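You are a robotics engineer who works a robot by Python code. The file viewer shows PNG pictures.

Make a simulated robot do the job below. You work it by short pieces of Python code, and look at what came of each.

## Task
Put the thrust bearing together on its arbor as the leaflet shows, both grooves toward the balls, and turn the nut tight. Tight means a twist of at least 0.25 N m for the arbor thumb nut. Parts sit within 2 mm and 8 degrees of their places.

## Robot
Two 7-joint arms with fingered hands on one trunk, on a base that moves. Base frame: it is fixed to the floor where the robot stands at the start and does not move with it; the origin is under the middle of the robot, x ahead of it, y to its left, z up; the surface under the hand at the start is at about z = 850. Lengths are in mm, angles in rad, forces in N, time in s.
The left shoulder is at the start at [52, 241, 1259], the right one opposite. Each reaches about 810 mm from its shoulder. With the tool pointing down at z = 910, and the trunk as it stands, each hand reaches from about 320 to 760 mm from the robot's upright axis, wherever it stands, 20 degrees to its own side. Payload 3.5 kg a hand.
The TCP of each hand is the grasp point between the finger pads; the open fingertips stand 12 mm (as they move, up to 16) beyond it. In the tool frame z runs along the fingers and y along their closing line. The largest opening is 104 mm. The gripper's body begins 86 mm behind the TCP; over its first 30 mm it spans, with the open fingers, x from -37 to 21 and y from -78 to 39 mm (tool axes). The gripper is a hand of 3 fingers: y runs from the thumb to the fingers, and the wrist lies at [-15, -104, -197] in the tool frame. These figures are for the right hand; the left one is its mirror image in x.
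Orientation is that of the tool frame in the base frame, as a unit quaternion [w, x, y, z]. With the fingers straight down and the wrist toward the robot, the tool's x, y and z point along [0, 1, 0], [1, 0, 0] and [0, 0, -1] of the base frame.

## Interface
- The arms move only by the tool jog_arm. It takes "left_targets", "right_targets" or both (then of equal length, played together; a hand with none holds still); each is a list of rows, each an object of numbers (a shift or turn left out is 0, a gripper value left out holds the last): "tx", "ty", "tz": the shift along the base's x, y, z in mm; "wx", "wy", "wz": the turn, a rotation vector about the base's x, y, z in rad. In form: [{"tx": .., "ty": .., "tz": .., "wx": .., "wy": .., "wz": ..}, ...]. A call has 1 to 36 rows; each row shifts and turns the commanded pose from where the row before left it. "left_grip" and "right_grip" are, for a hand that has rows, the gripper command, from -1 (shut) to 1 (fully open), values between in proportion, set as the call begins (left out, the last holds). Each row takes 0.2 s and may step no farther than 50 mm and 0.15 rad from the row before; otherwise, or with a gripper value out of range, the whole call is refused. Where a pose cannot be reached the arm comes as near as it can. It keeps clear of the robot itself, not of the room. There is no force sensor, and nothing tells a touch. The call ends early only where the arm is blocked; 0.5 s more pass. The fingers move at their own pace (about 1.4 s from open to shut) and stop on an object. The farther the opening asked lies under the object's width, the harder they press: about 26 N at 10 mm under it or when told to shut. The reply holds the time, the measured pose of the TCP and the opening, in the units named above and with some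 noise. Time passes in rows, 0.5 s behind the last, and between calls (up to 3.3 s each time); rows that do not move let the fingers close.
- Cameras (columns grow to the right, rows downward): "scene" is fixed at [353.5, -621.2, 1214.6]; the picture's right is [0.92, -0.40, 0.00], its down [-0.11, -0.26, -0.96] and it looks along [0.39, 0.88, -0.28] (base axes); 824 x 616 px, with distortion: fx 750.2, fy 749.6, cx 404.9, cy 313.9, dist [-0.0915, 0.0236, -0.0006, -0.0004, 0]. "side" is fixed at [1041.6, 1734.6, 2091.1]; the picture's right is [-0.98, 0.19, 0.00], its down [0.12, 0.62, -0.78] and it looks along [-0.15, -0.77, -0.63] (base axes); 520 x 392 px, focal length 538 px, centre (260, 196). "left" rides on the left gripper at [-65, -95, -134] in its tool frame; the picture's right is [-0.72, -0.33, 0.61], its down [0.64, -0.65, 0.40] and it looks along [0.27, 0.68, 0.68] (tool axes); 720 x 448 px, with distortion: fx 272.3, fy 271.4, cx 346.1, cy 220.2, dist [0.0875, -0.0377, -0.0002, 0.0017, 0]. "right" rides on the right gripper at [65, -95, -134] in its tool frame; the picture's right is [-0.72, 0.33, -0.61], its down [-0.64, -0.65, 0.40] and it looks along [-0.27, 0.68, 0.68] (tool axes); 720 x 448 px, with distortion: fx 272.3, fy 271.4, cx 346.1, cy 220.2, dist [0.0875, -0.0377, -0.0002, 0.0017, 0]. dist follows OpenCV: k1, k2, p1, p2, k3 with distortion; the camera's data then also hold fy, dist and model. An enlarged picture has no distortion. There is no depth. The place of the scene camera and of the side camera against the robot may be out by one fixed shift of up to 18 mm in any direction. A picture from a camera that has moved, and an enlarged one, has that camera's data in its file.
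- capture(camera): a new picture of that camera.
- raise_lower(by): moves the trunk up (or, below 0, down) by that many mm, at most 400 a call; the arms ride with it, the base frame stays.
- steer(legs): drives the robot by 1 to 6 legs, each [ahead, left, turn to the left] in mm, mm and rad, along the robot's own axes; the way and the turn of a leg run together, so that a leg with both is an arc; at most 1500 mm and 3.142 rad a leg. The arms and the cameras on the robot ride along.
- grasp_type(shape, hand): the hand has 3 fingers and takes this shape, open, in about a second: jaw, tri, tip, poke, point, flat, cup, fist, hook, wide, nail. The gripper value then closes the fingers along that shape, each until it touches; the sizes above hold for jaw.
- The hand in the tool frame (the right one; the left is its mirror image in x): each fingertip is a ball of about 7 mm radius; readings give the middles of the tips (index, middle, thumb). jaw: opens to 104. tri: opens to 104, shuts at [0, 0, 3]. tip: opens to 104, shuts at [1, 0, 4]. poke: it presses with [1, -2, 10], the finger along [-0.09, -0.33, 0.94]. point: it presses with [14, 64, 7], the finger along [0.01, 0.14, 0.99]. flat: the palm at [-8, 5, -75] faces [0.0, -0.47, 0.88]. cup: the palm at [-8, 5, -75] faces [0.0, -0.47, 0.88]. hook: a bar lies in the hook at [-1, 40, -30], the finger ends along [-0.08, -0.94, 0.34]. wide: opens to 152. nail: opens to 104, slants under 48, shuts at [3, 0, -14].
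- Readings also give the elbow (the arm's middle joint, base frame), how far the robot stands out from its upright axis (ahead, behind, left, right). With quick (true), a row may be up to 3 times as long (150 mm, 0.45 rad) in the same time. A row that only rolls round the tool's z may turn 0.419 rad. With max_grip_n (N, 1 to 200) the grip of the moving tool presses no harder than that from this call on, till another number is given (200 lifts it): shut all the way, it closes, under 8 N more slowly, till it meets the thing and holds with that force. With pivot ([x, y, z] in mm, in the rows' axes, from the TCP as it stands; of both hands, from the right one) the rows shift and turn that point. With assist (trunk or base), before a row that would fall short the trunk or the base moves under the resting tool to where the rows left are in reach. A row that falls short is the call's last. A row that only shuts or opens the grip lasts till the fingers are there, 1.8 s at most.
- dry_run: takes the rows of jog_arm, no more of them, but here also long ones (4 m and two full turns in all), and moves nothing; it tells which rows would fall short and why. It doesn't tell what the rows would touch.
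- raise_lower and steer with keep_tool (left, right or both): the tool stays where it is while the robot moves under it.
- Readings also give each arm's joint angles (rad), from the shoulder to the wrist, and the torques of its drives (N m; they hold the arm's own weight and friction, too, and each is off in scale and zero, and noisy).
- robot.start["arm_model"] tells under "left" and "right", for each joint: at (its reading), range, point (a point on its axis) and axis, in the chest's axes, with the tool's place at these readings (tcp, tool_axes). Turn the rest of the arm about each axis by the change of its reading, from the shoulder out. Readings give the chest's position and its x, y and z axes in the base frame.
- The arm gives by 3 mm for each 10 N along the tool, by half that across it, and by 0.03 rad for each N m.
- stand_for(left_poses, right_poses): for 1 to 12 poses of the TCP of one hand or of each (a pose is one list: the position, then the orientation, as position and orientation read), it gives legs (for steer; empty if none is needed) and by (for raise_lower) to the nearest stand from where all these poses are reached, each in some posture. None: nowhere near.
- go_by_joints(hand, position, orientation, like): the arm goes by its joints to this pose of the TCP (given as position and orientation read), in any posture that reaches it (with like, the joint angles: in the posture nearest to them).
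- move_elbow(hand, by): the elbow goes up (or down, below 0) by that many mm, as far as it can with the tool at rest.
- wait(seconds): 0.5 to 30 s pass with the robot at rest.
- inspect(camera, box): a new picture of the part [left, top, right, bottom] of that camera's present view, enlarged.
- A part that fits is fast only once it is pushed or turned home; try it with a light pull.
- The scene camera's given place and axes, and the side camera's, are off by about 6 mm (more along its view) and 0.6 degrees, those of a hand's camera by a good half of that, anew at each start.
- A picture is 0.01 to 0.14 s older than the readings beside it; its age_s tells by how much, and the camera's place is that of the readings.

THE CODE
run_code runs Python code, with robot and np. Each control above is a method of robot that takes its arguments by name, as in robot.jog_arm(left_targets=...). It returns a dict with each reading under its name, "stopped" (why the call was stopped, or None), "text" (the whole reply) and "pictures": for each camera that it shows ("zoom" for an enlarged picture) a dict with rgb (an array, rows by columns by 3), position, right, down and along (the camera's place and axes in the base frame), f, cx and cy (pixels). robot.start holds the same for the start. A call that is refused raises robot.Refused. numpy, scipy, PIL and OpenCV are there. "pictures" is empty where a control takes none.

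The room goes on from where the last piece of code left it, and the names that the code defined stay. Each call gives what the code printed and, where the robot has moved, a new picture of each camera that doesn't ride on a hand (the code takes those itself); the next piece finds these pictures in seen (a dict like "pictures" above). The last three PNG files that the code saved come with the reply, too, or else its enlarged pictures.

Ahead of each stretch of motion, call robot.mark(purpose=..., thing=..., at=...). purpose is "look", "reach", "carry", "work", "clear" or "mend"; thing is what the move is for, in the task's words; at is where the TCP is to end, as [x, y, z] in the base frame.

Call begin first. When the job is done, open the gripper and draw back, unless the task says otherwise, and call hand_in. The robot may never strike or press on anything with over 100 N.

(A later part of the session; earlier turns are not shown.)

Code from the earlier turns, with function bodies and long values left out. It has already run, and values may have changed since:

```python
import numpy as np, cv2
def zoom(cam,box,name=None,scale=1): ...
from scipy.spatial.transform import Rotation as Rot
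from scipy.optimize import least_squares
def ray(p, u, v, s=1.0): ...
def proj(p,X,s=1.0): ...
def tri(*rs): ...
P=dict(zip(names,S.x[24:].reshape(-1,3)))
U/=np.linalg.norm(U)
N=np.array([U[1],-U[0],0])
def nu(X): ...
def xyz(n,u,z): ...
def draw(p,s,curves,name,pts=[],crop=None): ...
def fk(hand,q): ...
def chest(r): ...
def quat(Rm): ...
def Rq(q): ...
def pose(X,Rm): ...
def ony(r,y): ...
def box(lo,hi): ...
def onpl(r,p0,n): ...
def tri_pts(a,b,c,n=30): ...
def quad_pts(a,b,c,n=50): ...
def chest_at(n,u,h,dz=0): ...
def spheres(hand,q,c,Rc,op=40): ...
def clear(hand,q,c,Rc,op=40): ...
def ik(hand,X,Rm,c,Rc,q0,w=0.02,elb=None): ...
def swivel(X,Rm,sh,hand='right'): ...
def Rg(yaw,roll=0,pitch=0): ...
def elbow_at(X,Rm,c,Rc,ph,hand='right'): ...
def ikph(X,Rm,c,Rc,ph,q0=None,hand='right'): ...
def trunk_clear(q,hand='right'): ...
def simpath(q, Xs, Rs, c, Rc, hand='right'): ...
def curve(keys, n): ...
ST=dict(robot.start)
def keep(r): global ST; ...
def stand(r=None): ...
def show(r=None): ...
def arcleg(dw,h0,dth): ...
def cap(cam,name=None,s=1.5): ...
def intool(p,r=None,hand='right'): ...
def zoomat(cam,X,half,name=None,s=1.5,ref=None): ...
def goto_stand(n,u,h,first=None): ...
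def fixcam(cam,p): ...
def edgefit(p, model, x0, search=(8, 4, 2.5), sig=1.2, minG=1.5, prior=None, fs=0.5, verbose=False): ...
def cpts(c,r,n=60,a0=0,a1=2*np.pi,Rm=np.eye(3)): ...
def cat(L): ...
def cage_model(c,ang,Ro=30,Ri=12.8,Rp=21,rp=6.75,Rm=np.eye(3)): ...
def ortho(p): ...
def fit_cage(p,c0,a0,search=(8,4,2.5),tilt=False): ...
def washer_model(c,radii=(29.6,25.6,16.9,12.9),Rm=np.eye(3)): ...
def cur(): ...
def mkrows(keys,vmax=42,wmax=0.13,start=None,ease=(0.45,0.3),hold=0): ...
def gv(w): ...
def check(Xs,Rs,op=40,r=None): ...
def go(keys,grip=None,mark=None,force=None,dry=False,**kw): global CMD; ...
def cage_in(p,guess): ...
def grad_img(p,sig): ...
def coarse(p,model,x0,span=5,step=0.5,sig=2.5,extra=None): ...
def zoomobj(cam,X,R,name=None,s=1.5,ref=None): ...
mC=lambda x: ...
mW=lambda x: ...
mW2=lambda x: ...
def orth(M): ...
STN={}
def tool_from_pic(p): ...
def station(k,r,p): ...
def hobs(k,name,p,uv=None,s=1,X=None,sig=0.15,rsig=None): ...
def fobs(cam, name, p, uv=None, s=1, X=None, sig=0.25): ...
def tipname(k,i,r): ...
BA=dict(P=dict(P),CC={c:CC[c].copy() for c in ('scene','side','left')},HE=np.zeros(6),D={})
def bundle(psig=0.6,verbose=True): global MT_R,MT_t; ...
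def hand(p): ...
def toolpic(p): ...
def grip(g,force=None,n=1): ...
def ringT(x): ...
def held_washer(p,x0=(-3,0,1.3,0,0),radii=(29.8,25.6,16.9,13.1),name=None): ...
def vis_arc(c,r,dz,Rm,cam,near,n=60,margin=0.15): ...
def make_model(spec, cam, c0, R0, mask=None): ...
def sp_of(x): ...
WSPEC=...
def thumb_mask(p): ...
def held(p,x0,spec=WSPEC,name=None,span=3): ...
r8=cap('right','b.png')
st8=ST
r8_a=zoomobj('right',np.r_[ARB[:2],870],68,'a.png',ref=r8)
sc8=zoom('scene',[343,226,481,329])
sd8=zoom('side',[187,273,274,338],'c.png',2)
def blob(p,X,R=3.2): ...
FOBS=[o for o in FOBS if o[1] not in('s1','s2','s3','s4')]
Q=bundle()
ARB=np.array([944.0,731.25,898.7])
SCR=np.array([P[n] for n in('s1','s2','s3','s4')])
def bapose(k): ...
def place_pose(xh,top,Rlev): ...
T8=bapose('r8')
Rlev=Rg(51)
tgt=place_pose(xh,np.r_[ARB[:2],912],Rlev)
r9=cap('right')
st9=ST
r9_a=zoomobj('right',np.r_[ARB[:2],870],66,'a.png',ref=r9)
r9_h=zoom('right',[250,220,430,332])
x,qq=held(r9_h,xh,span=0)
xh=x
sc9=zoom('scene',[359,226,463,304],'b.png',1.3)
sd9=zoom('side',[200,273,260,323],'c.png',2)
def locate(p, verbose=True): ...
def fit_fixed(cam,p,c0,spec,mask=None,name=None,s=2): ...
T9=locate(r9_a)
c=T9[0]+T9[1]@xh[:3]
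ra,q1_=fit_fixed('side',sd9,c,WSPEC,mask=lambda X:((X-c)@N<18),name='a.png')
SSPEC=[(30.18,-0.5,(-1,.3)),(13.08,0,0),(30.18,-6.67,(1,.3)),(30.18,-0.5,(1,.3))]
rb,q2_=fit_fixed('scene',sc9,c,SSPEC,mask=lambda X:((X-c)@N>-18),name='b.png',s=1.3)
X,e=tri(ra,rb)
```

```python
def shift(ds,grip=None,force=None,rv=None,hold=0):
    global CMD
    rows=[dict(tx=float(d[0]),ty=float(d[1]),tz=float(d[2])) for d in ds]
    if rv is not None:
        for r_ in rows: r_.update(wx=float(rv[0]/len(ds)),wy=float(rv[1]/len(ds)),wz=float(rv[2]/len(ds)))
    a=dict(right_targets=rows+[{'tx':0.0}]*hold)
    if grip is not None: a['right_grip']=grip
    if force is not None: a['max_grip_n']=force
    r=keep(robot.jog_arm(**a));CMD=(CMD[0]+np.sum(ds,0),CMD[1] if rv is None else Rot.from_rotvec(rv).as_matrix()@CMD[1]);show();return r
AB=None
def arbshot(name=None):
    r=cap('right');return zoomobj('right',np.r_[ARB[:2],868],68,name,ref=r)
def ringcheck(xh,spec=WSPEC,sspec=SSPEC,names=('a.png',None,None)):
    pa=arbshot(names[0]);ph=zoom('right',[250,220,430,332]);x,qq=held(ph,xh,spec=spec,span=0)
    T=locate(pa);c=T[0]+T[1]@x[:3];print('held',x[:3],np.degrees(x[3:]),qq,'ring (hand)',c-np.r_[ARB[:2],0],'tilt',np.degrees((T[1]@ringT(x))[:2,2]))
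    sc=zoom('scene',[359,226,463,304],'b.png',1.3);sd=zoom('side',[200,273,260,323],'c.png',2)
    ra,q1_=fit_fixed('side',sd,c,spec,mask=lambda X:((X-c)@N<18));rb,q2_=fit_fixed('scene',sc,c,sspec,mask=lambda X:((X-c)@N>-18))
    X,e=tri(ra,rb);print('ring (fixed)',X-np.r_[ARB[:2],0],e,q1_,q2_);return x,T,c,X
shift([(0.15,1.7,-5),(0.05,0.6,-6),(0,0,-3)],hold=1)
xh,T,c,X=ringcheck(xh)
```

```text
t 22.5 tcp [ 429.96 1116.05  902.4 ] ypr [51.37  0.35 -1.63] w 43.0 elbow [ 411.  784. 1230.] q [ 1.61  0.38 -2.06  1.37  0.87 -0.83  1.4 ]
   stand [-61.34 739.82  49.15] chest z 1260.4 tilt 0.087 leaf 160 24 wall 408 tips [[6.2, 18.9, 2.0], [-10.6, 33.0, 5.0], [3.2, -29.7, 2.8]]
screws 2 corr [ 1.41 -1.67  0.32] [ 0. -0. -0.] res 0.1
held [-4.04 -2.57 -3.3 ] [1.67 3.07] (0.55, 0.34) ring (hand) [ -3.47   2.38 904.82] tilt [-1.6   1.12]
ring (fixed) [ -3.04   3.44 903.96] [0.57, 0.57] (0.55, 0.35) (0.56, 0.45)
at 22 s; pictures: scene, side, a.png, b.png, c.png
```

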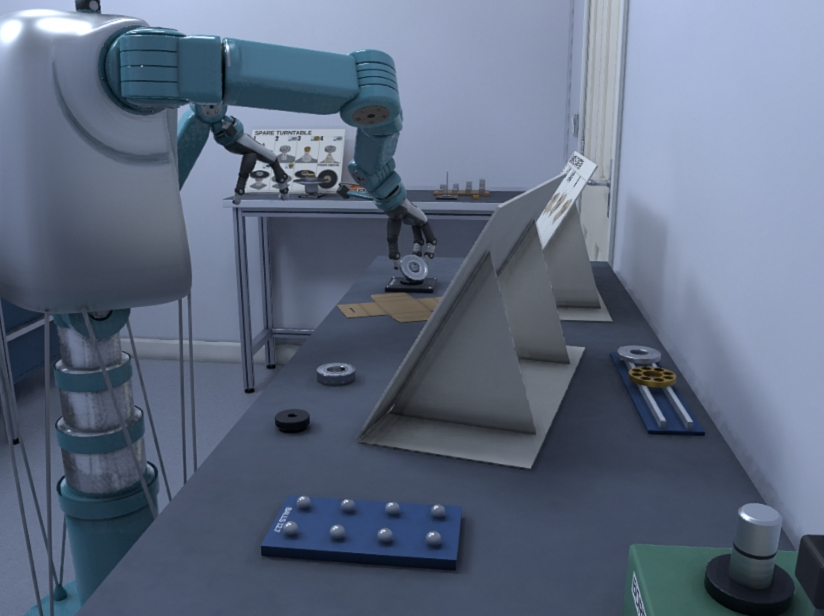

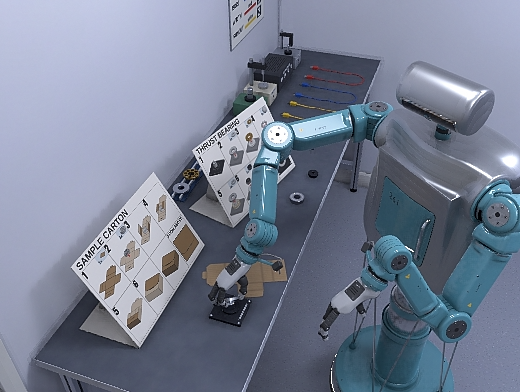

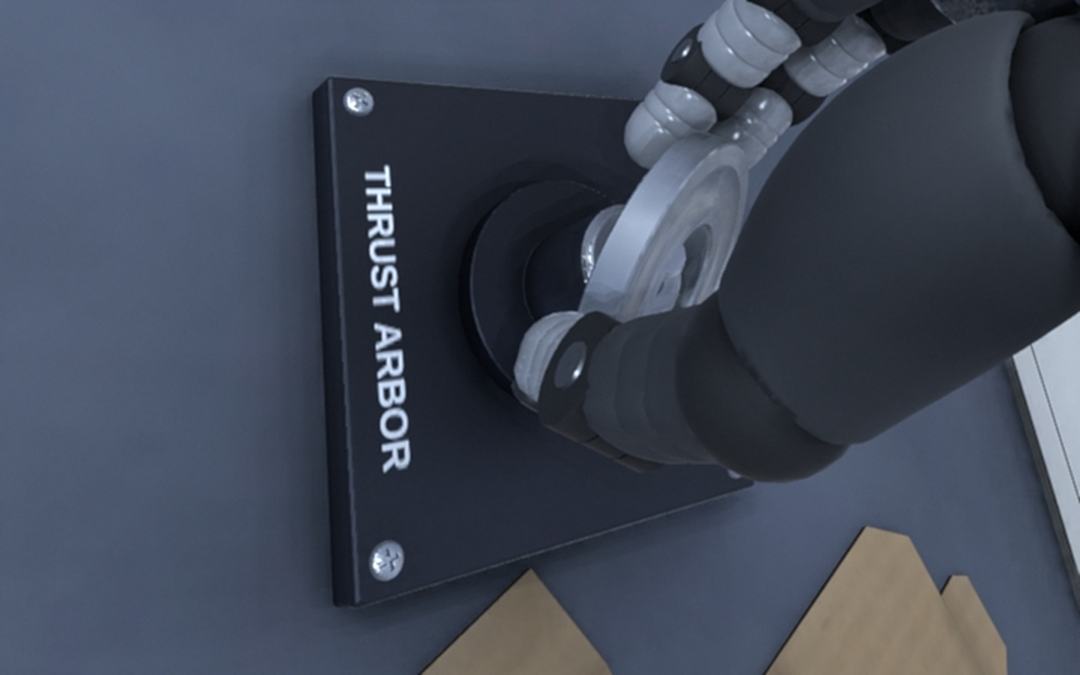

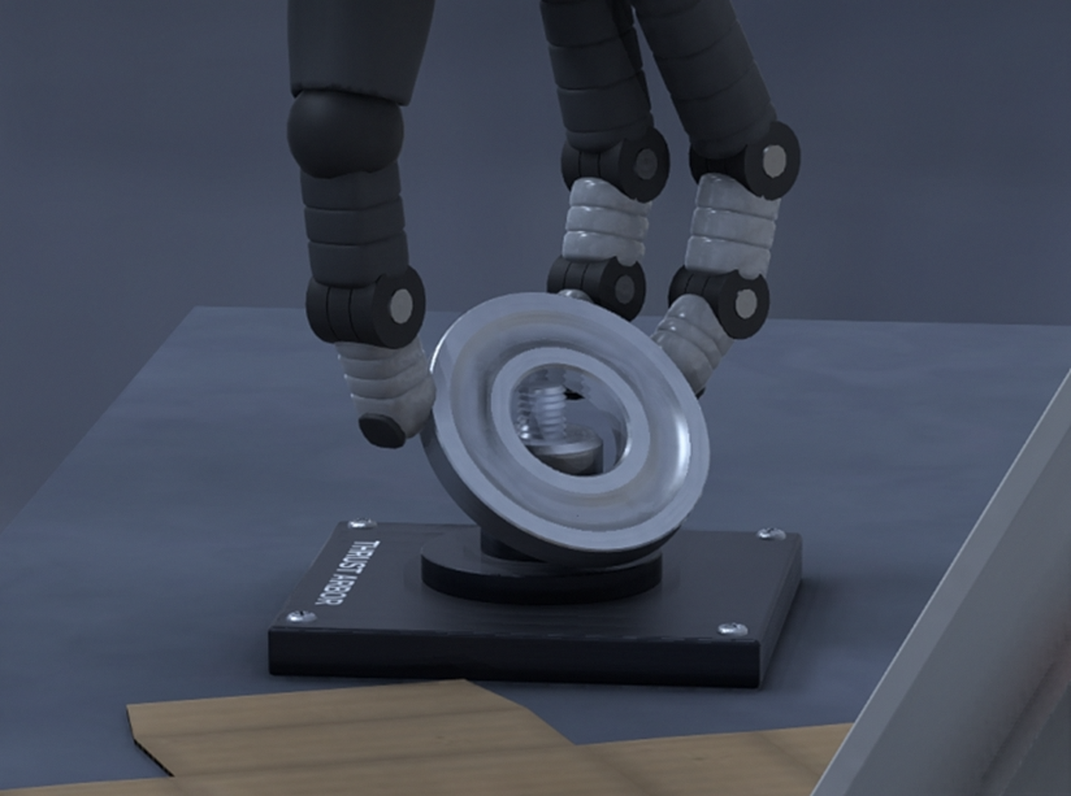

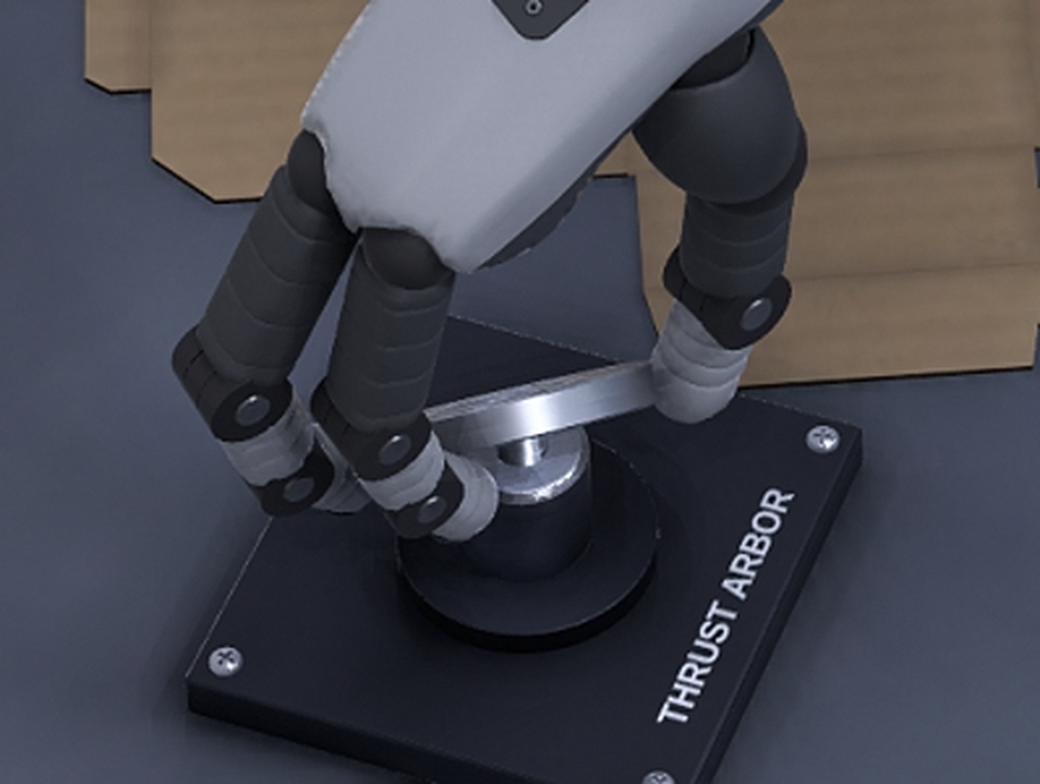

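```python
print(ST['text'])
scm=zoom('scene',[385,240,445,290],'a.png',1.5);rm=zoom('right',[250,220,430,332],'b.png',1.5);lm=zoom('left',[520,0,660,88],'c.png',1.5);sdm=zoom('side',[200,273,260,323]);stm=ST
scm2=zoom('scene',[359,226,463,304]);Tm=T
```

```text
t: 22.5
left_position: [695.9, 964.0, 1019.1]
left_orientation: [0.0, 0.584, 0.812, 0.0]
left_grip_width: 103.6
left_shape: jaw
left_fingertips: [[-5.7, 57.5, 3.7], [11.2, 58.6, 3.9], [0.3, -59.6, 1.9]]
left_joint angles: [0.494, 0.103, -0.307, 2.269, 0.026, -2.009, 0.333]
left_joint torques: [8.8, -1.29, 1.04, 2.45, -0.11, 0.49, -0.05]
left_elbow: [425.4, 983.2, 994.1]
right_position: [940.3, 739.1, 902.4]
right_orientation: [0.014, 0.569, 0.822, -0.004]
right_grip_width: 43.0
right_shape: jaw
right_fingertips: [[6.2, 18.9, 2.0], [-10.6, 33.0, 5.0], [3.2, -29.7, 2.8]]
right_joint angles: [1.611, 0.382, -2.058, 1.37, 0.869, -0.826, 1.4]
right_joint torques: [11.47, 2.57, 4.11, -2.21, -1.05, -1.59, -0.13]
right_elbow: [754.4, 463.9, 1230.3]
right joints allow a turn about the tool's z of: [1.396, -0.524]
trunk travel left (down, up): [-356.0, 398.0]
robot x, y, heading: [325.7, 667.1, 0.321]
stands out: [672.0, 240.0, 323.0, 406.0]
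chest position: [353.9, 679.2, 1260.4]
chest axes: [[0.9444, 0.3168, -0.0874], [-0.3181, 0.9481, -0.0007], [0.0827, 0.0284, 0.9962]]
at 22 s; pictures: a.png, b.png, c.png
```

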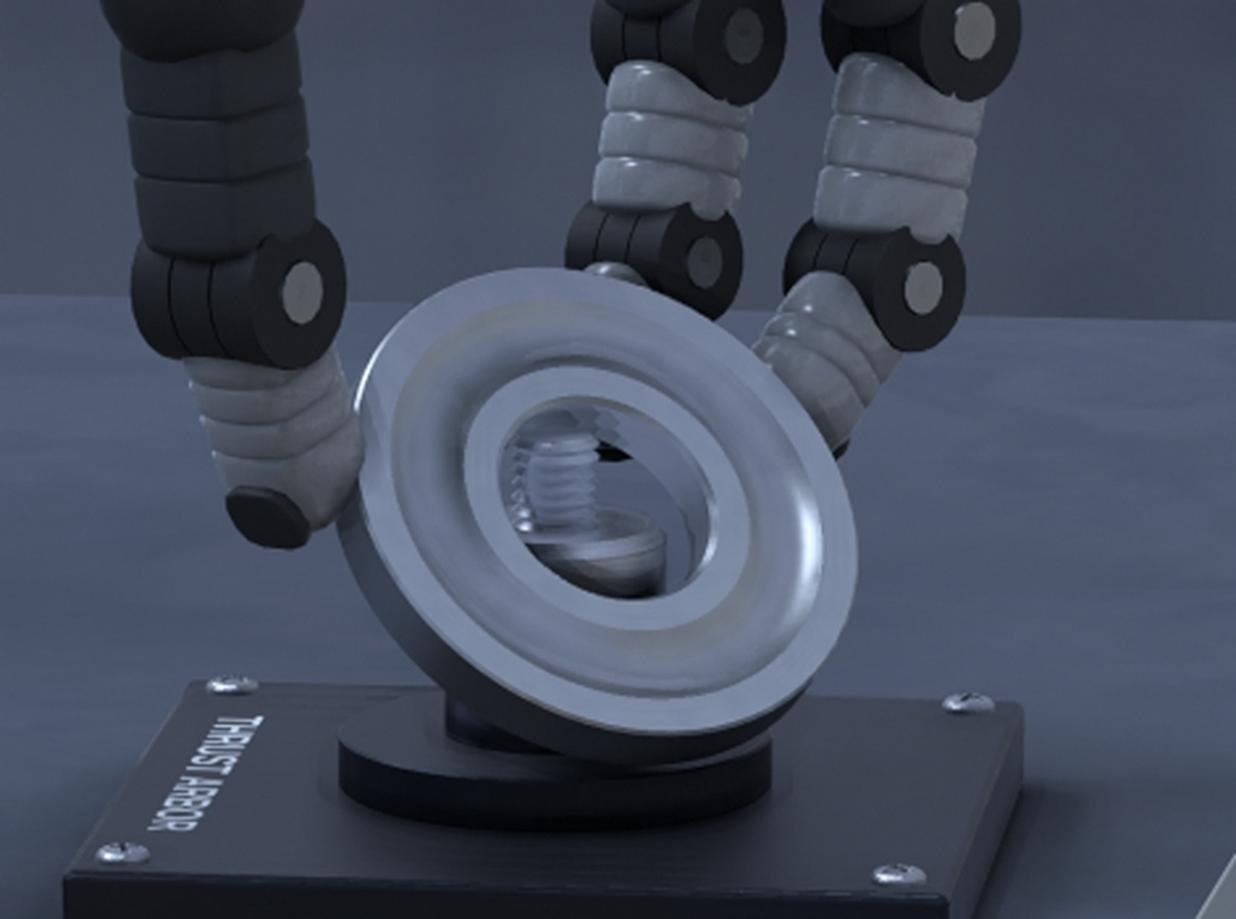

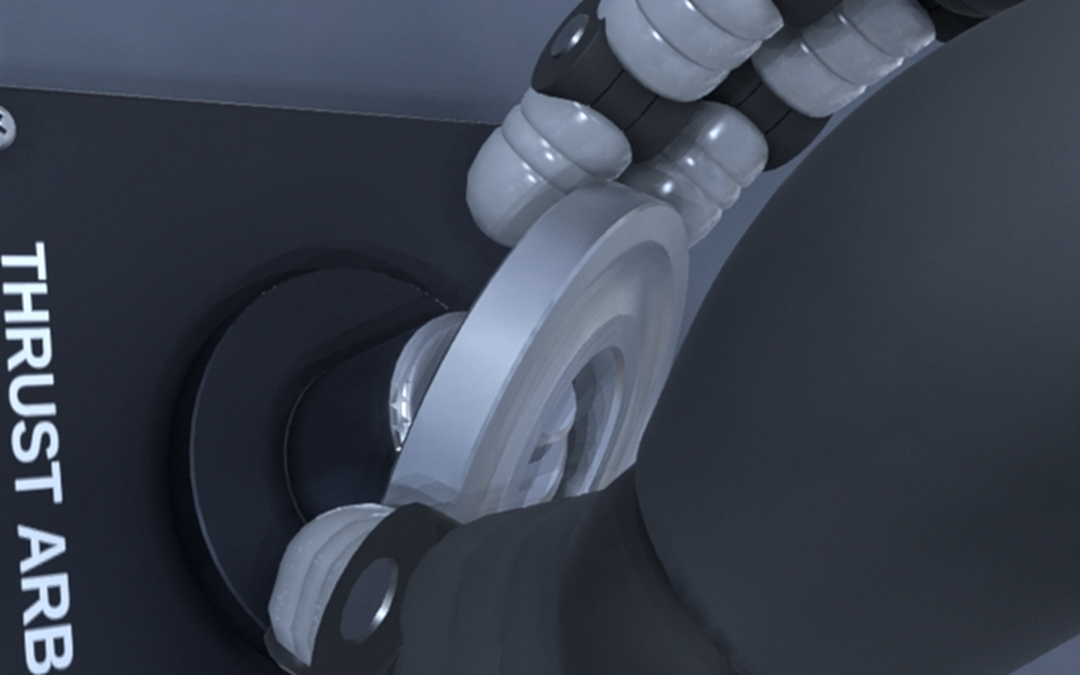

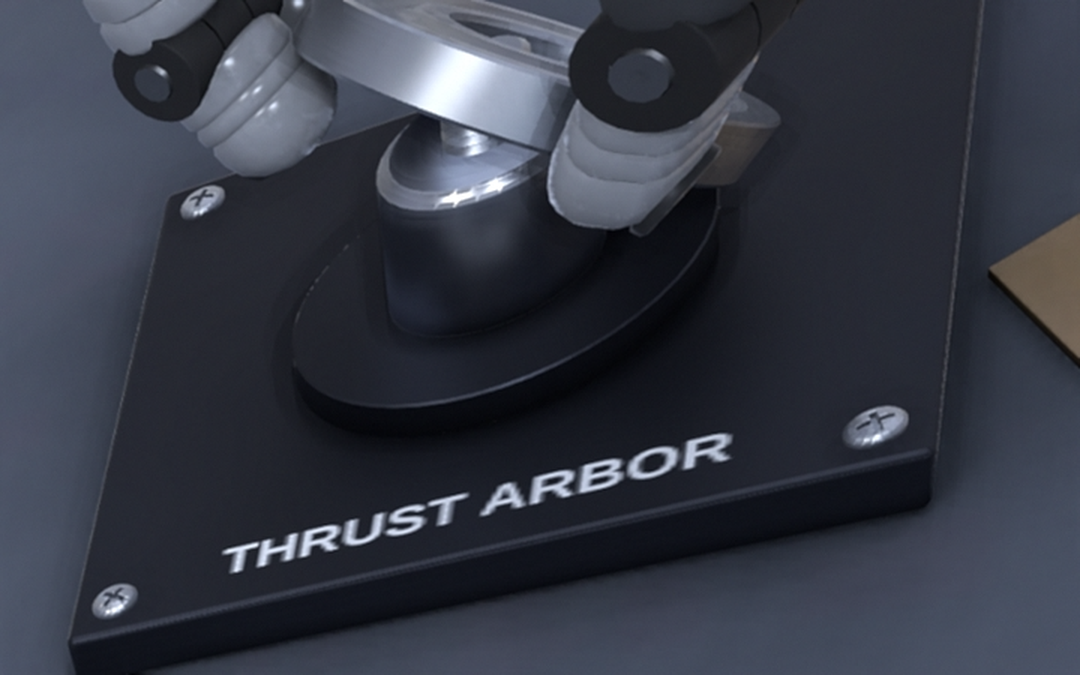

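```python
def tiltR(a,b): return Rot.from_rotvec(a*N+b*U).as_matrix()
p=fixcam('scene',scm)
pts={29.7:[(560,272),(857,570),(660,732),(365,420),(430,620)],13.08:[(570,398),(716,530),(630,600),(499,470)],16.95:[(560,367),(749,540),(640,630),(465,460)]}
def f(x):
    Rm=tiltR(x[3],x[4]);out=[]
    for r_,L in pts.items():
        for uv in L: out.append(np.linalg.norm(onpl(ray(p,*uv,1.5),x[:3],Rm[:,2])-x[:3])-r_)
    return np.r_[out,((x[:3]-ARB)@U+8)*0.05]
so=least_squares(f,[*(ARB-8*U),0.7,0.4]);x=so.x;print(nu(x[:3]-np.r_[ARB[:2],0]),np.degrees(x[3:]),so.fun)
ph=toolpic(rm);ph['position']=Tm[0]+Tm[1]@MT_t;ph['right'],ph['down'],ph['along']=(Tm[1]@MT_R).T
hp={(29.7,0):[(520,365),(690,265),(600,232),(470,490)],(30.18,-6.67):[(480,300),(410,440),(560,200)],(13.08,0):[(610,345),(560,390)],(16.95,0):[(620,315)]}
def f2(x):
    Rm=tiltR(x[3],x[4]);out=list(f(x)[:-1])
    for (r_,dz),L in hp.items():
        uv=proj(ph,cpts(x[:3]+Rm[:,2]*dz,r_,1500,Rm=Rm)[0],1.5)
        for q in L: out.append(np.linalg.norm(uv-q,axis=1).min()/9)
    return np.array(out)
so=least_squares(f2,x,loss='soft_l1',f_scale=.3,diff_step=None,x_scale=[1,1,1,.02,.02]);xm=so.x;Rm=tiltR(*xm[3:]);print('centre top',nu(xm[:3]-np.r_[ARB[:2],0]),'normal',nu(Rm[:,2]),np.degrees(np.arccos(Rm[2,2])),so.fun)
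cm=xm[:3]-3.6*Rm[:,2];print('COM',nu(cm-np.r_[ARB[:2],0]),'tool',Tm[1].T@(cm-Tm[0]),Tm[1].T@Rm[:,2])
for t_ in stm['right_fingertips']:
    w=Tm[0]+Tm[1]@np.array(t_);l_=Rm.T@(w-xm[:3]);print('tip',nu(w-np.r_[ARB[:2],0]),'ring frame r,z',np.hypot(*l_[:2]).round(1),l_[2].round(1),np.degrees(np.arctan2(l_[1],l_[0])).round())
cur_=[cpts(xm[:3]+Rm[:,2]*dz,r_,90,Rm=Rm)[0] for r_,dz in[(29.7,0),(30.18,-6.67),(13.08,0),(12.5,-6.67)]]
draw(ph,1.5,[proj(ph,c_,1.5) for c_ in cur_],'a.png');draw(p,1.5,[proj(p,c_,1.5) for c_ in cur_],'b.png')
def wrench(r,ref):
    c,Rc=chest(r);pp,Rt,pts_,ax=fk('right',r['right_joint angles']);J=np.array([np.r_[Rc@np.cross(ax[i],(pp-pts_[i])/1000),Rc@ax[i]] for i in range(7)])
    dt=np.array(r['right_joint torques'])-np.array(ref['right_joint torques']);F=-np.linalg.lstsq(J[:,:3],dt,rcond=None)[0];return F,dt
print(wrench(stm,st9))
import matplotlib;matplotlib.use('Agg');import matplotlib.pyplot as plt
dn=Rm[:,2].copy();dn[2]=0;dn/=np.linalg.norm(dn);print('downhill dir',nu(dn),'lateral offset',(xm[:3]-ARB)@np.cross([0,0,1],dn))
fig,ax_=plt.subplots(figsize=(7,7));e1=np.cross(np.cross(Rm[:,2],dn),Rm[:,2]);e1/=np.linalg.norm(e1)
for sg in(1,-1):
    Z=np.array([xm[:3]+sg*a*e1+b*Rm[:,2] for a,b in[(12.5,0),(30.1,0),(30.1,-7.2),(12.5,-7.2),(12.5,0)]]);ax_.plot((Z-ARB)@dn,Z[:,2],'b')
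ax_.plot([-48,-24,-24,-12.2,-12.2,-11,-5,-5,5,5,11,12.2,12.2,24,24,48],[860,860,866,866,888,889.2,889.2,898.7,898.7,889.2,889.2,888,866,866,860,860],'k')
for t_ in stm['right_fingertips']:
    w=Tm[0]+Tm[1]@np.array(t_);ax_.add_patch(plt.Circle(((w-ARB)@dn,w[2]),7,fill=False,color='r'))
ax_.plot((cm-ARB)@dn,cm[2],'bo');ax_.set_aspect(1);ax_.grid();fig.savefig('c.png')
```

```text
[  6.1   -1.74 892.5 ] [37.74 29.79] [-0.23  0.08 -0.03 -0.72  0.38  0.01 -0.24 -0.16 -0.06  0.15 -0.15 -0.23  0.1   0.31]
centre top [  6.55  -6.13 893.45] normal [ 0.46 -0.58  0.67] 47.546429014093526 [-0.15  0.02  0.08 -0.92  0.36  0.01 -0.23 -0.1  -0.19  0.16 -0.16 -0.15 -0.04  0.02  0.25  0.81  0.5   0.04  0.05  0.07  0.04  0.71  0.28]
COM [  4.9   -4.04 891.02] tool [-13.48  -0.39  10.77] [-0.74 -0.16 -0.66]
tip [  1.36  23.39 899.48] ring frame r,z 26.4 -15.4 65.0
tip [ 23.36  23.88 897.05] ring frame r,z 33.8 -7.2 27.0
tip [-26.64 -16.44 898.28] ring frame r,z 34.6 -6.0 167.0
(array([-1.33,  6.3 ,  2.44]), array([-0.85,  2.63, -4.24, -1.5 , -0.32, -1.94, -0.14]))
Traceback (most recent call last):
  File "code41", line 29, in <module>
    import matplotlib;matplotlib.use('Agg');import matplotlib.pyplot as plt
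    ^^^^^^^^^^^^^^^^^
ModuleNotFoundError: No module named 'matplotlib'
at 22 s; pictures: a.png, b.png
```

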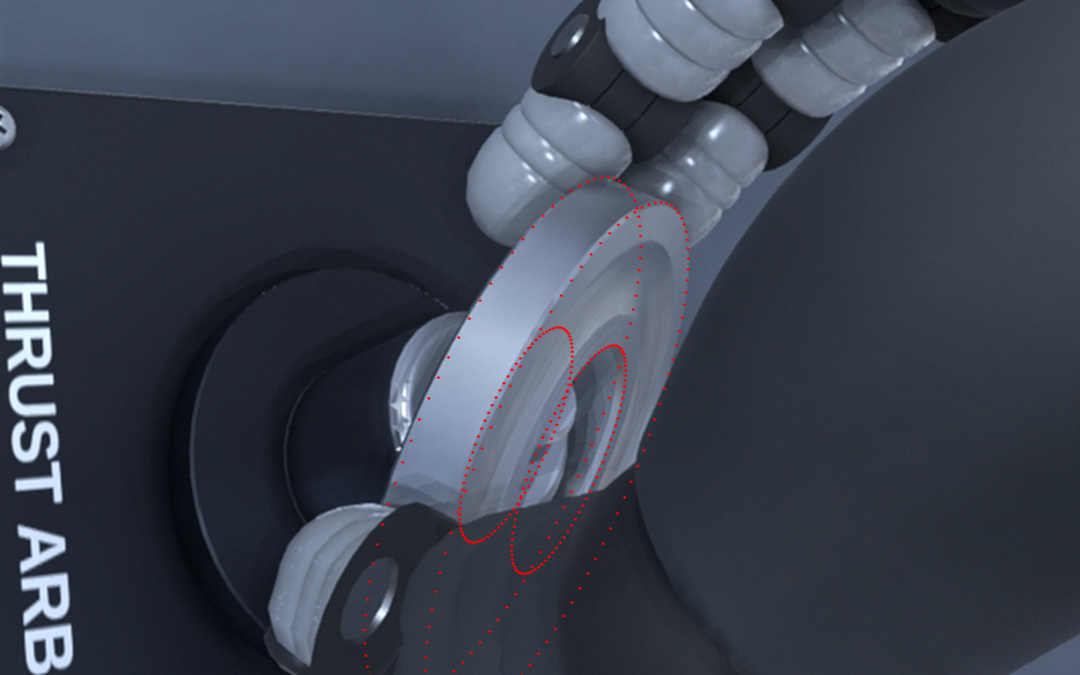

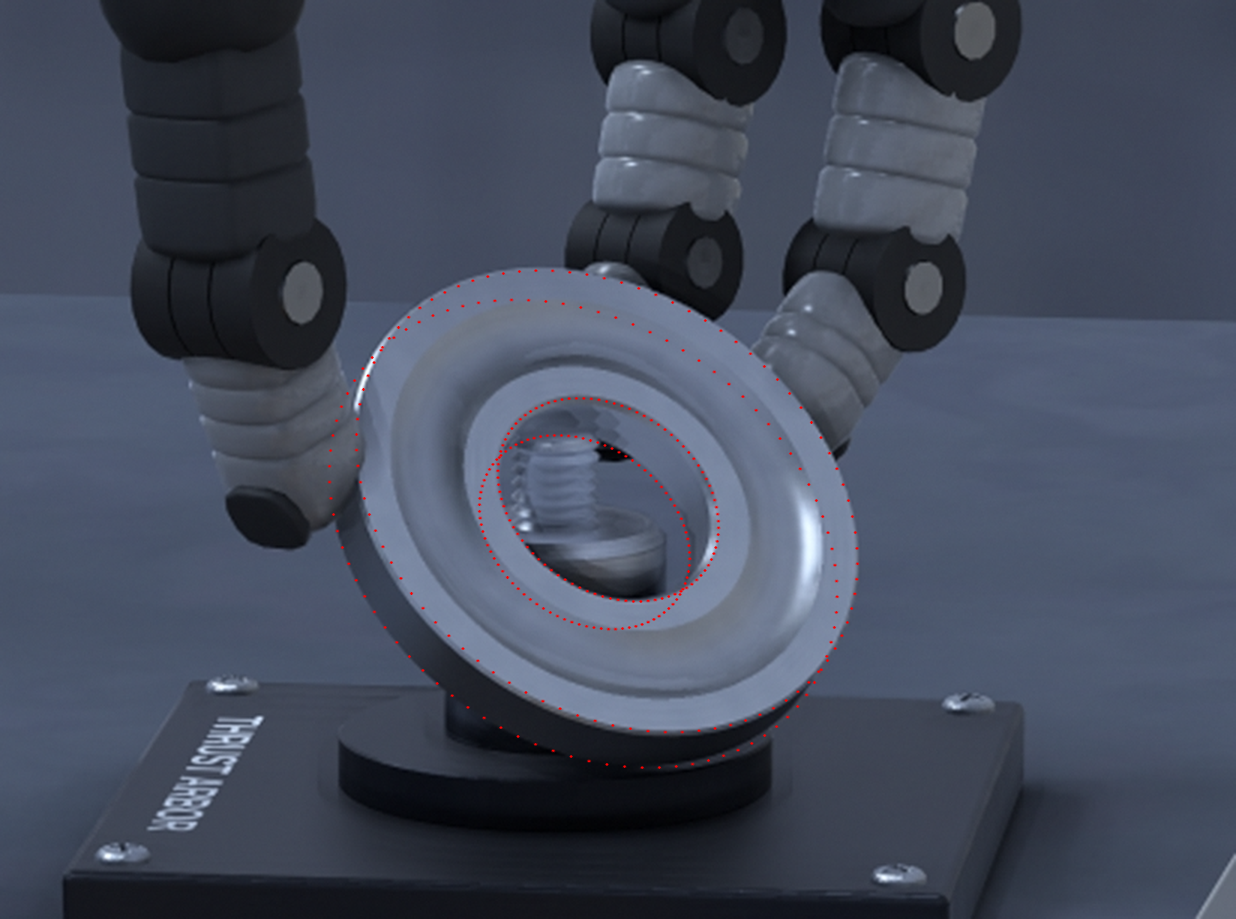

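```python
up=-dn if 'dn' in globals() else None
dn=Rm[:,2].copy();dn[2]=0;dn/=np.linalg.norm(dn);print(dn)
robot.mark(purpose='mend',thing='lower grooved washer',at=[float(v) for v in CMD[0]-5*dn])
shift([-1.5*dn,-2*dn,-1.5*dn])
print(wrench(ST,st9))
scm=zoom('scene',[385,240,445,290],'a.png',1.2);rm=zoom('right',[250,220,430,332],'b.png',1.5);lm=zoom('left',[520,0,660,88],'c.png',1.2)
```

```text
[ 0.13 -0.99  0.  ]
t 23.4 tcp [ 426.56 1120.2   904.6 ] ypr [51.21  0.34 -1.75] w 41.9 elbow [ 410.  785. 1232.] q [ 1.61  0.37 -2.05  1.36  0.87 -0.83  1.4 ]
   stand [-61.29 739.74  49.15] chest z 1260.4 tilt 0.087 leaf 163 24 wall 411 tips [[5.9, 16.8, 0.7], [-9.2, 30.8, 3.6], [0.3, -28.7, 2.8]]
(array([-1.19,  5.46,  4.38]), array([-2.02,  2.46, -4.33, -1.03, -0.29, -1.53, -0.11]))
at 23 s; pictures: scene, side, a.png, b.png, c.png
```

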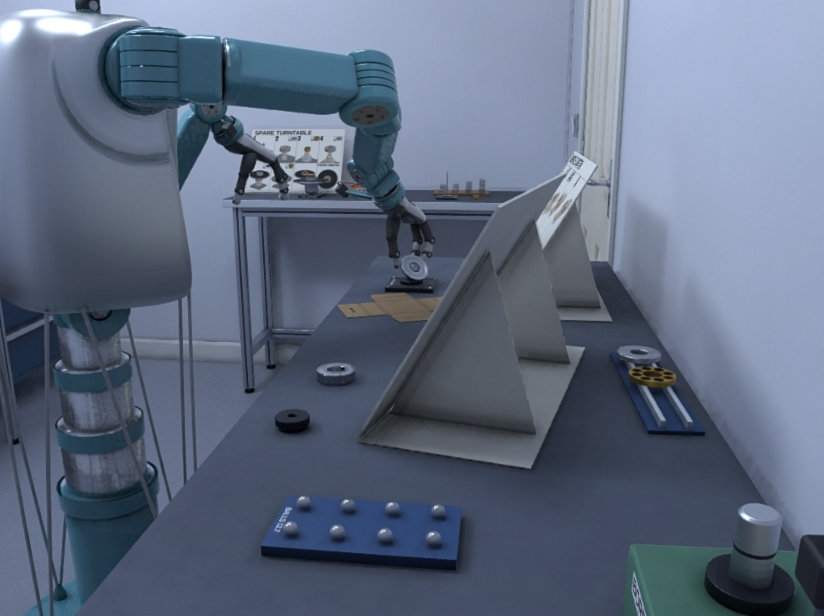

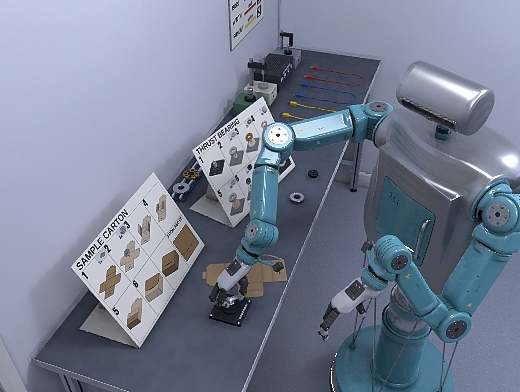

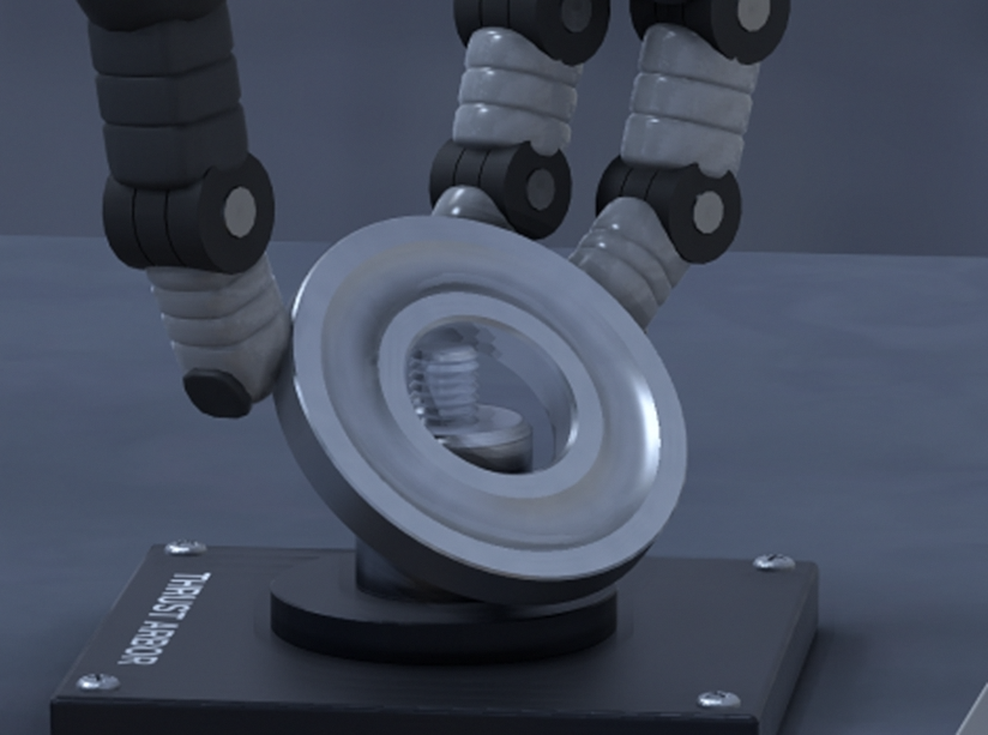

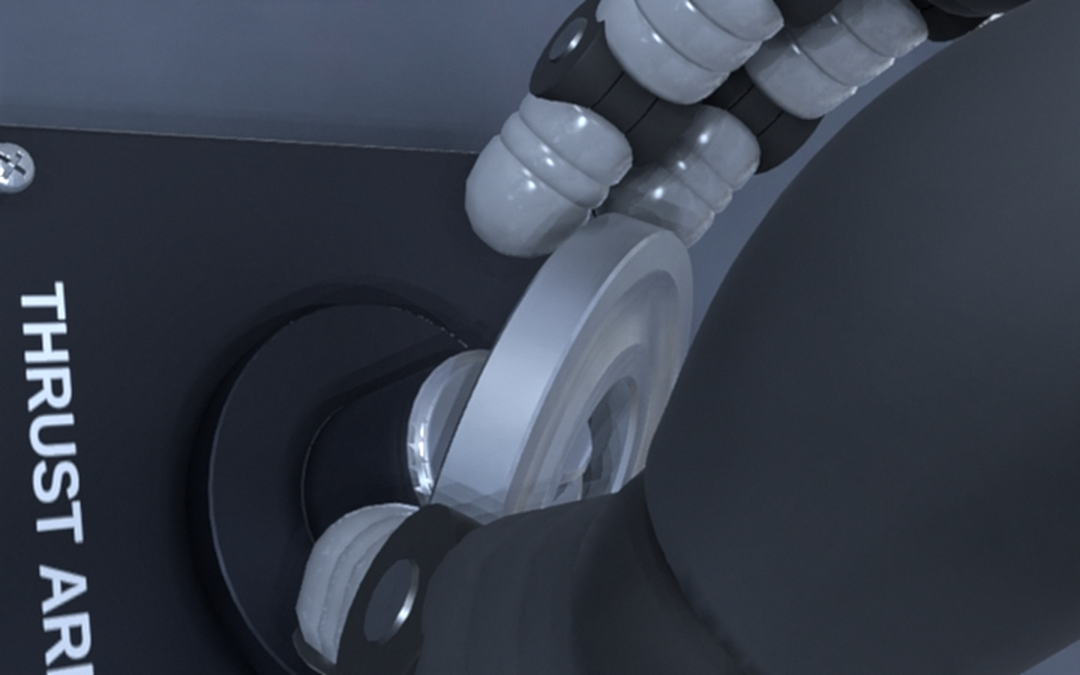

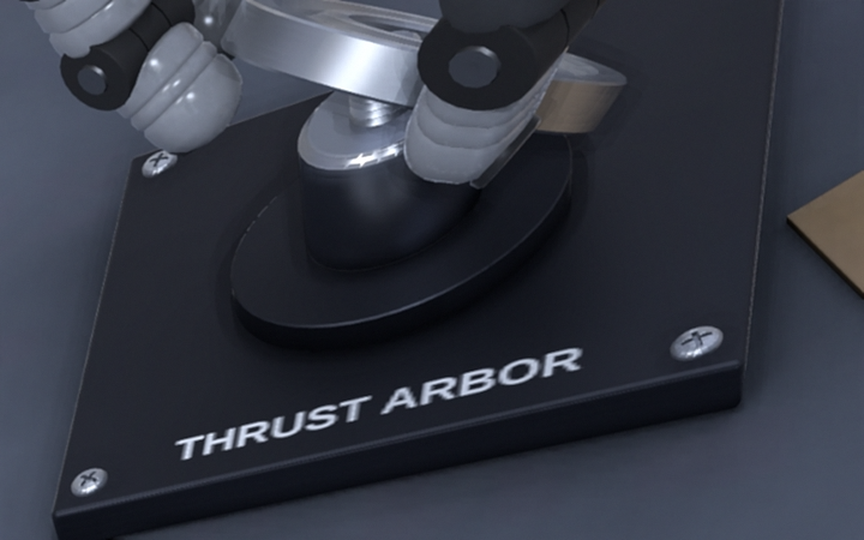

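```python
grip(gv(82))
scm=zoom('scene',[385,240,445,290],'a.png',1.2);rm=arbshot('b.png');sdm=zoom('side',[200,273,260,323],'c.png',2)
```

```text
t 25.0 tcp [ 429.94 1119.41  900.9 ] ypr [51.12  0.56 -1.88] w 81.5 elbow [ 406.  788. 1230.] q [ 1.6   0.37 -2.05  1.35  0.87 -0.83  1.4 ]
   stand [-61.34 739.82  49.15] chest z 1260.5 tilt 0.088 leaf 157 24 wall 405 tips [[6.2, 46.8, 3.9], [-10.6, 47.8, 4.0], [-1.1, -49.4, 3.5]]
at 25 s; pictures: scene, side, a.png, b.png, c.png
```

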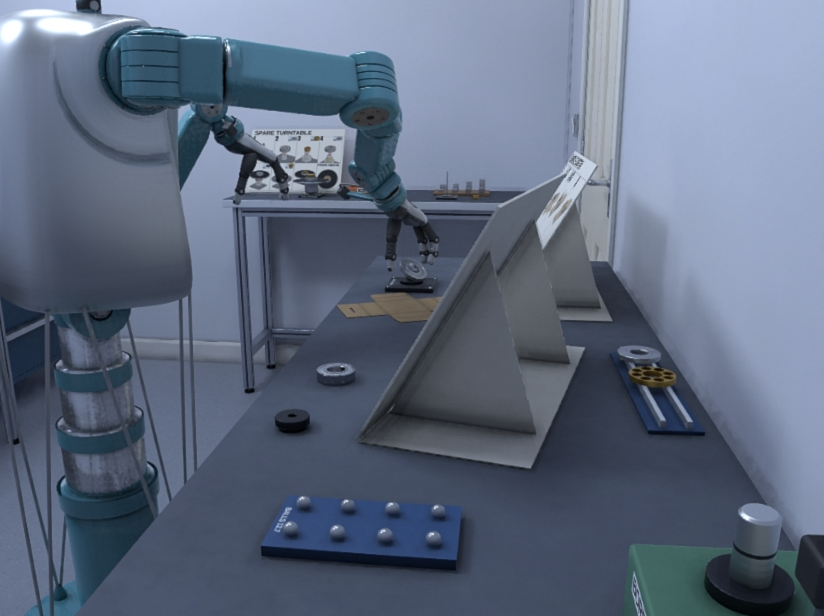

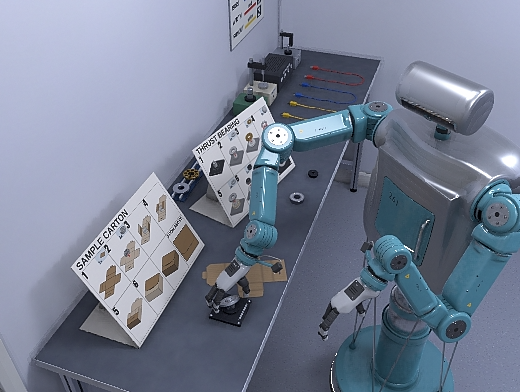

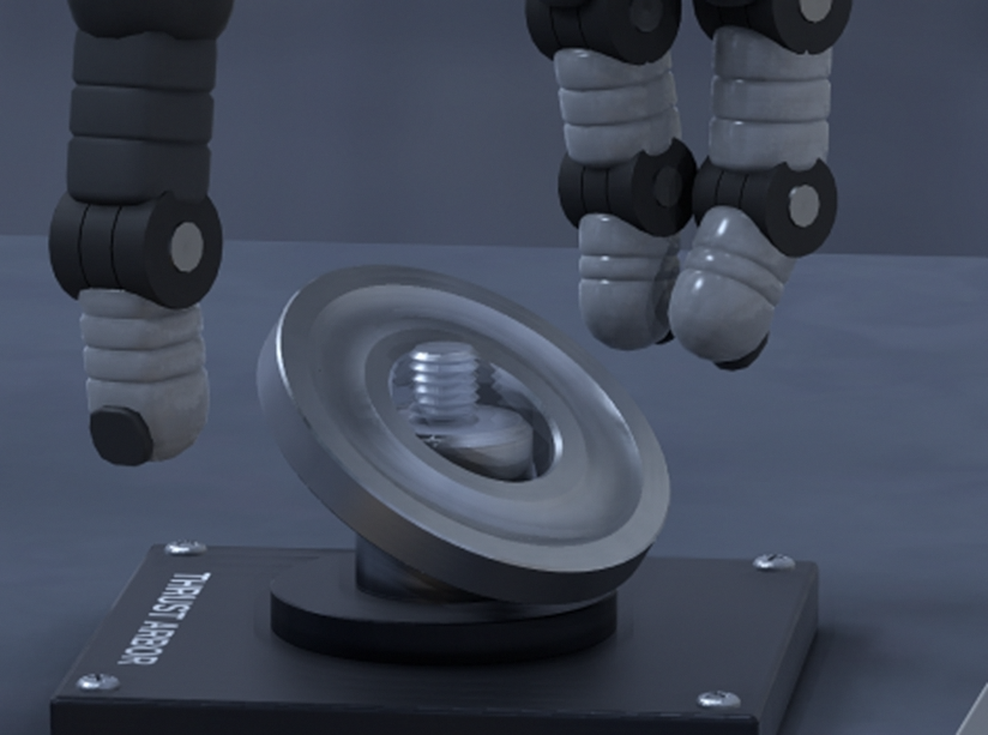

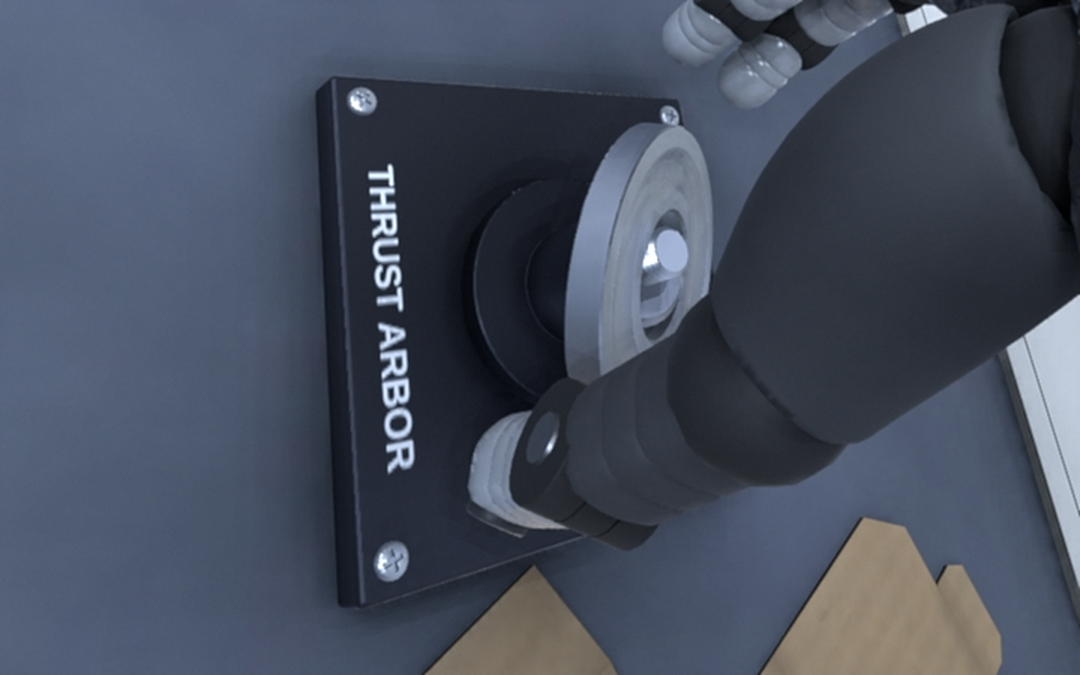

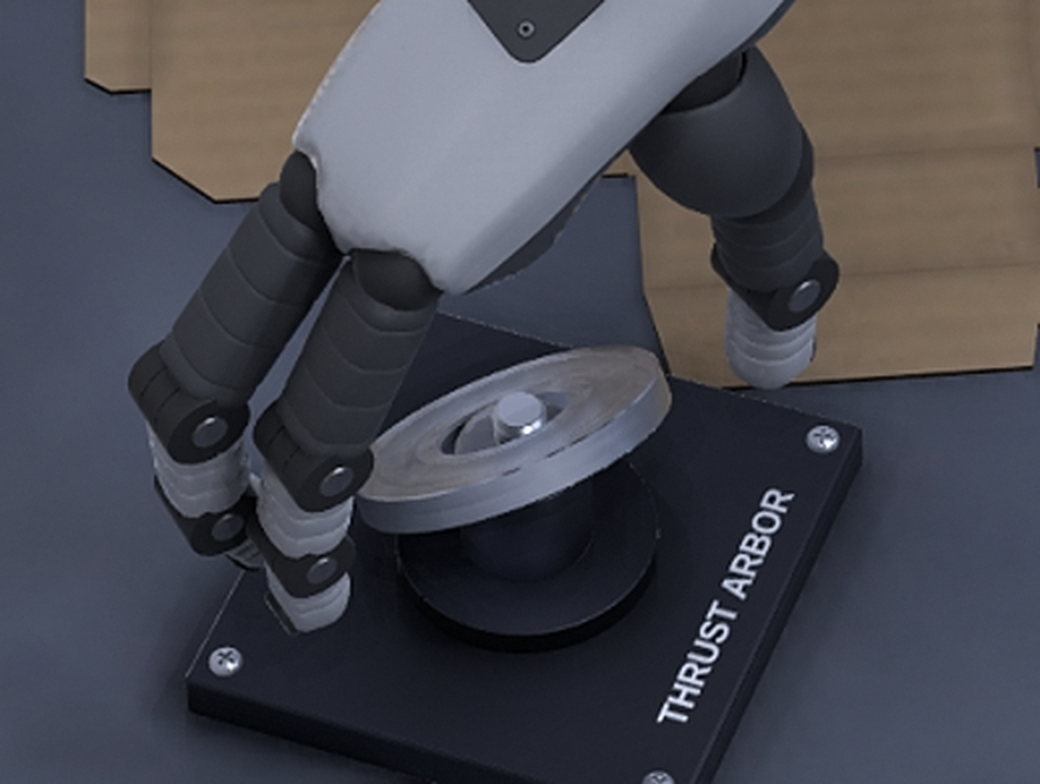

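```python
def fit_tilted(pics,x0,search=(8,5,3,2)):
    x=np.array(x0,float)
    for p,spec in pics:
        pass
def hand_at(p,T):
    q=dict(p);q['position']=T[0]+T[1]@MT_t;q['right'],q['down'],q['along']=(T[1]@MT_R).T;return q
T=locate(rm);print('true tcp',T[0],'cmd',CMD[0])
p=fixcam('scene',scm);ps=fixcam('side',sdm);ph=hand_at(rm,T)
def ptsfit(views,x0):
    def f(x):
        Rm=tiltR(x[3],x[4]);out=[]
        for p_,s_,pxmm,D_ in views:
            for (r_,dz),L in D_.items():
                uv=proj(p_,cpts(x[:3]+Rm[:,2]*dz,r_,720,Rm=Rm)[0],s_)
                for q in L:
                    i=np.linalg.norm(uv-q,axis=1).argmin();t=uv[(i+1)%720]-uv[i-1];t/=np.linalg.norm(t);d=q-uv[i];out.append((d[0]*t[1]-d[1]*t[0])/pxmm)
        return np.array(out)
    so=least_squares(f,x0,loss='soft_l1',f_scale=.3,x_scale=[1,1,1,.02,.02]);return so.x,so.fun
views=[(p,1.2,7,{(29.7,0):[(278,345),(312,432),(570,572),(668,490),(380,265)],(30.18,-6.67):[(257,375),(350,530),(540,603)],(13.08,0):[(388,375),(520,481),(563,440)]}),
 (ps,2,5.4,{(29.7,0):[(600,346),(420,501),(670,378)],(30.18,-6.67):[(420,532),(600,469)]}),
 (ph,1.5,5.5,{(30.18,-6.67):[(565,320),(590,190)],(29.7,0):[(713,230),(602,300)]})]
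xm,e=ptsfit(views,[*(ARB+[3,-3,-6]),0.45,0.5]);Rm=tiltR(*xm[3:]);print('centre top',nu(xm[:3]-np.r_[ARB[:2],0]),'normal',nu(Rm[:,2]),np.degrees(np.arccos(Rm[2,2])),e)
dn=Rm[:,2].copy();dn[2]=0;dn/=np.linalg.norm(dn);print('downhill',nu(dn),'tool',T[1].T@dn)
cur_=[cpts(xm[:3]+Rm[:,2]*dz,r_,90,Rm=Rm)[0] for r_,dz in[(29.7,0),(30.18,-6.67),(13.08,0)]]
draw(ph,1.5,[proj(ph,c_,1.5) for c_ in cur_],'a.png');draw(p,1.2,[proj(p,c_,1.2) for c_ in cur_],'b.png')
for t_ in ST['right_fingertips']: print(nu(T[0]+T[1]@np.array(t_)-np.r_[ARB[:2],0]))
```

```text
screws 2 corr [ 1.24 -1.83 -0.5 ] [-0.01  0.    0.01] res 0.22
true tcp [943.51 740.74 899.64] cmd [942.17 743.22 897.93]
centre top [  4.58  -3.2  890.54] normal [ 0.47 -0.34  0.81] 35.56047957949682 [ 0.05 -0.09 -0.45  0.17  0.03  0.44 -0.12  0.42 -0.13  0.2  -0.47 -0.04 -0.94 -2.71  0.04  0.14  0.07  0.22 -0.02 -0.08]
downhill [ 0.81 -0.58  0.  ] tool [-1.    0.06  0.03]
[ 19.38  48.2  896.05]
[ 33.08  38.43 896.47]
[-35.3  -31.29 895.65]
at 25 s; pictures: a.png, b.png
```

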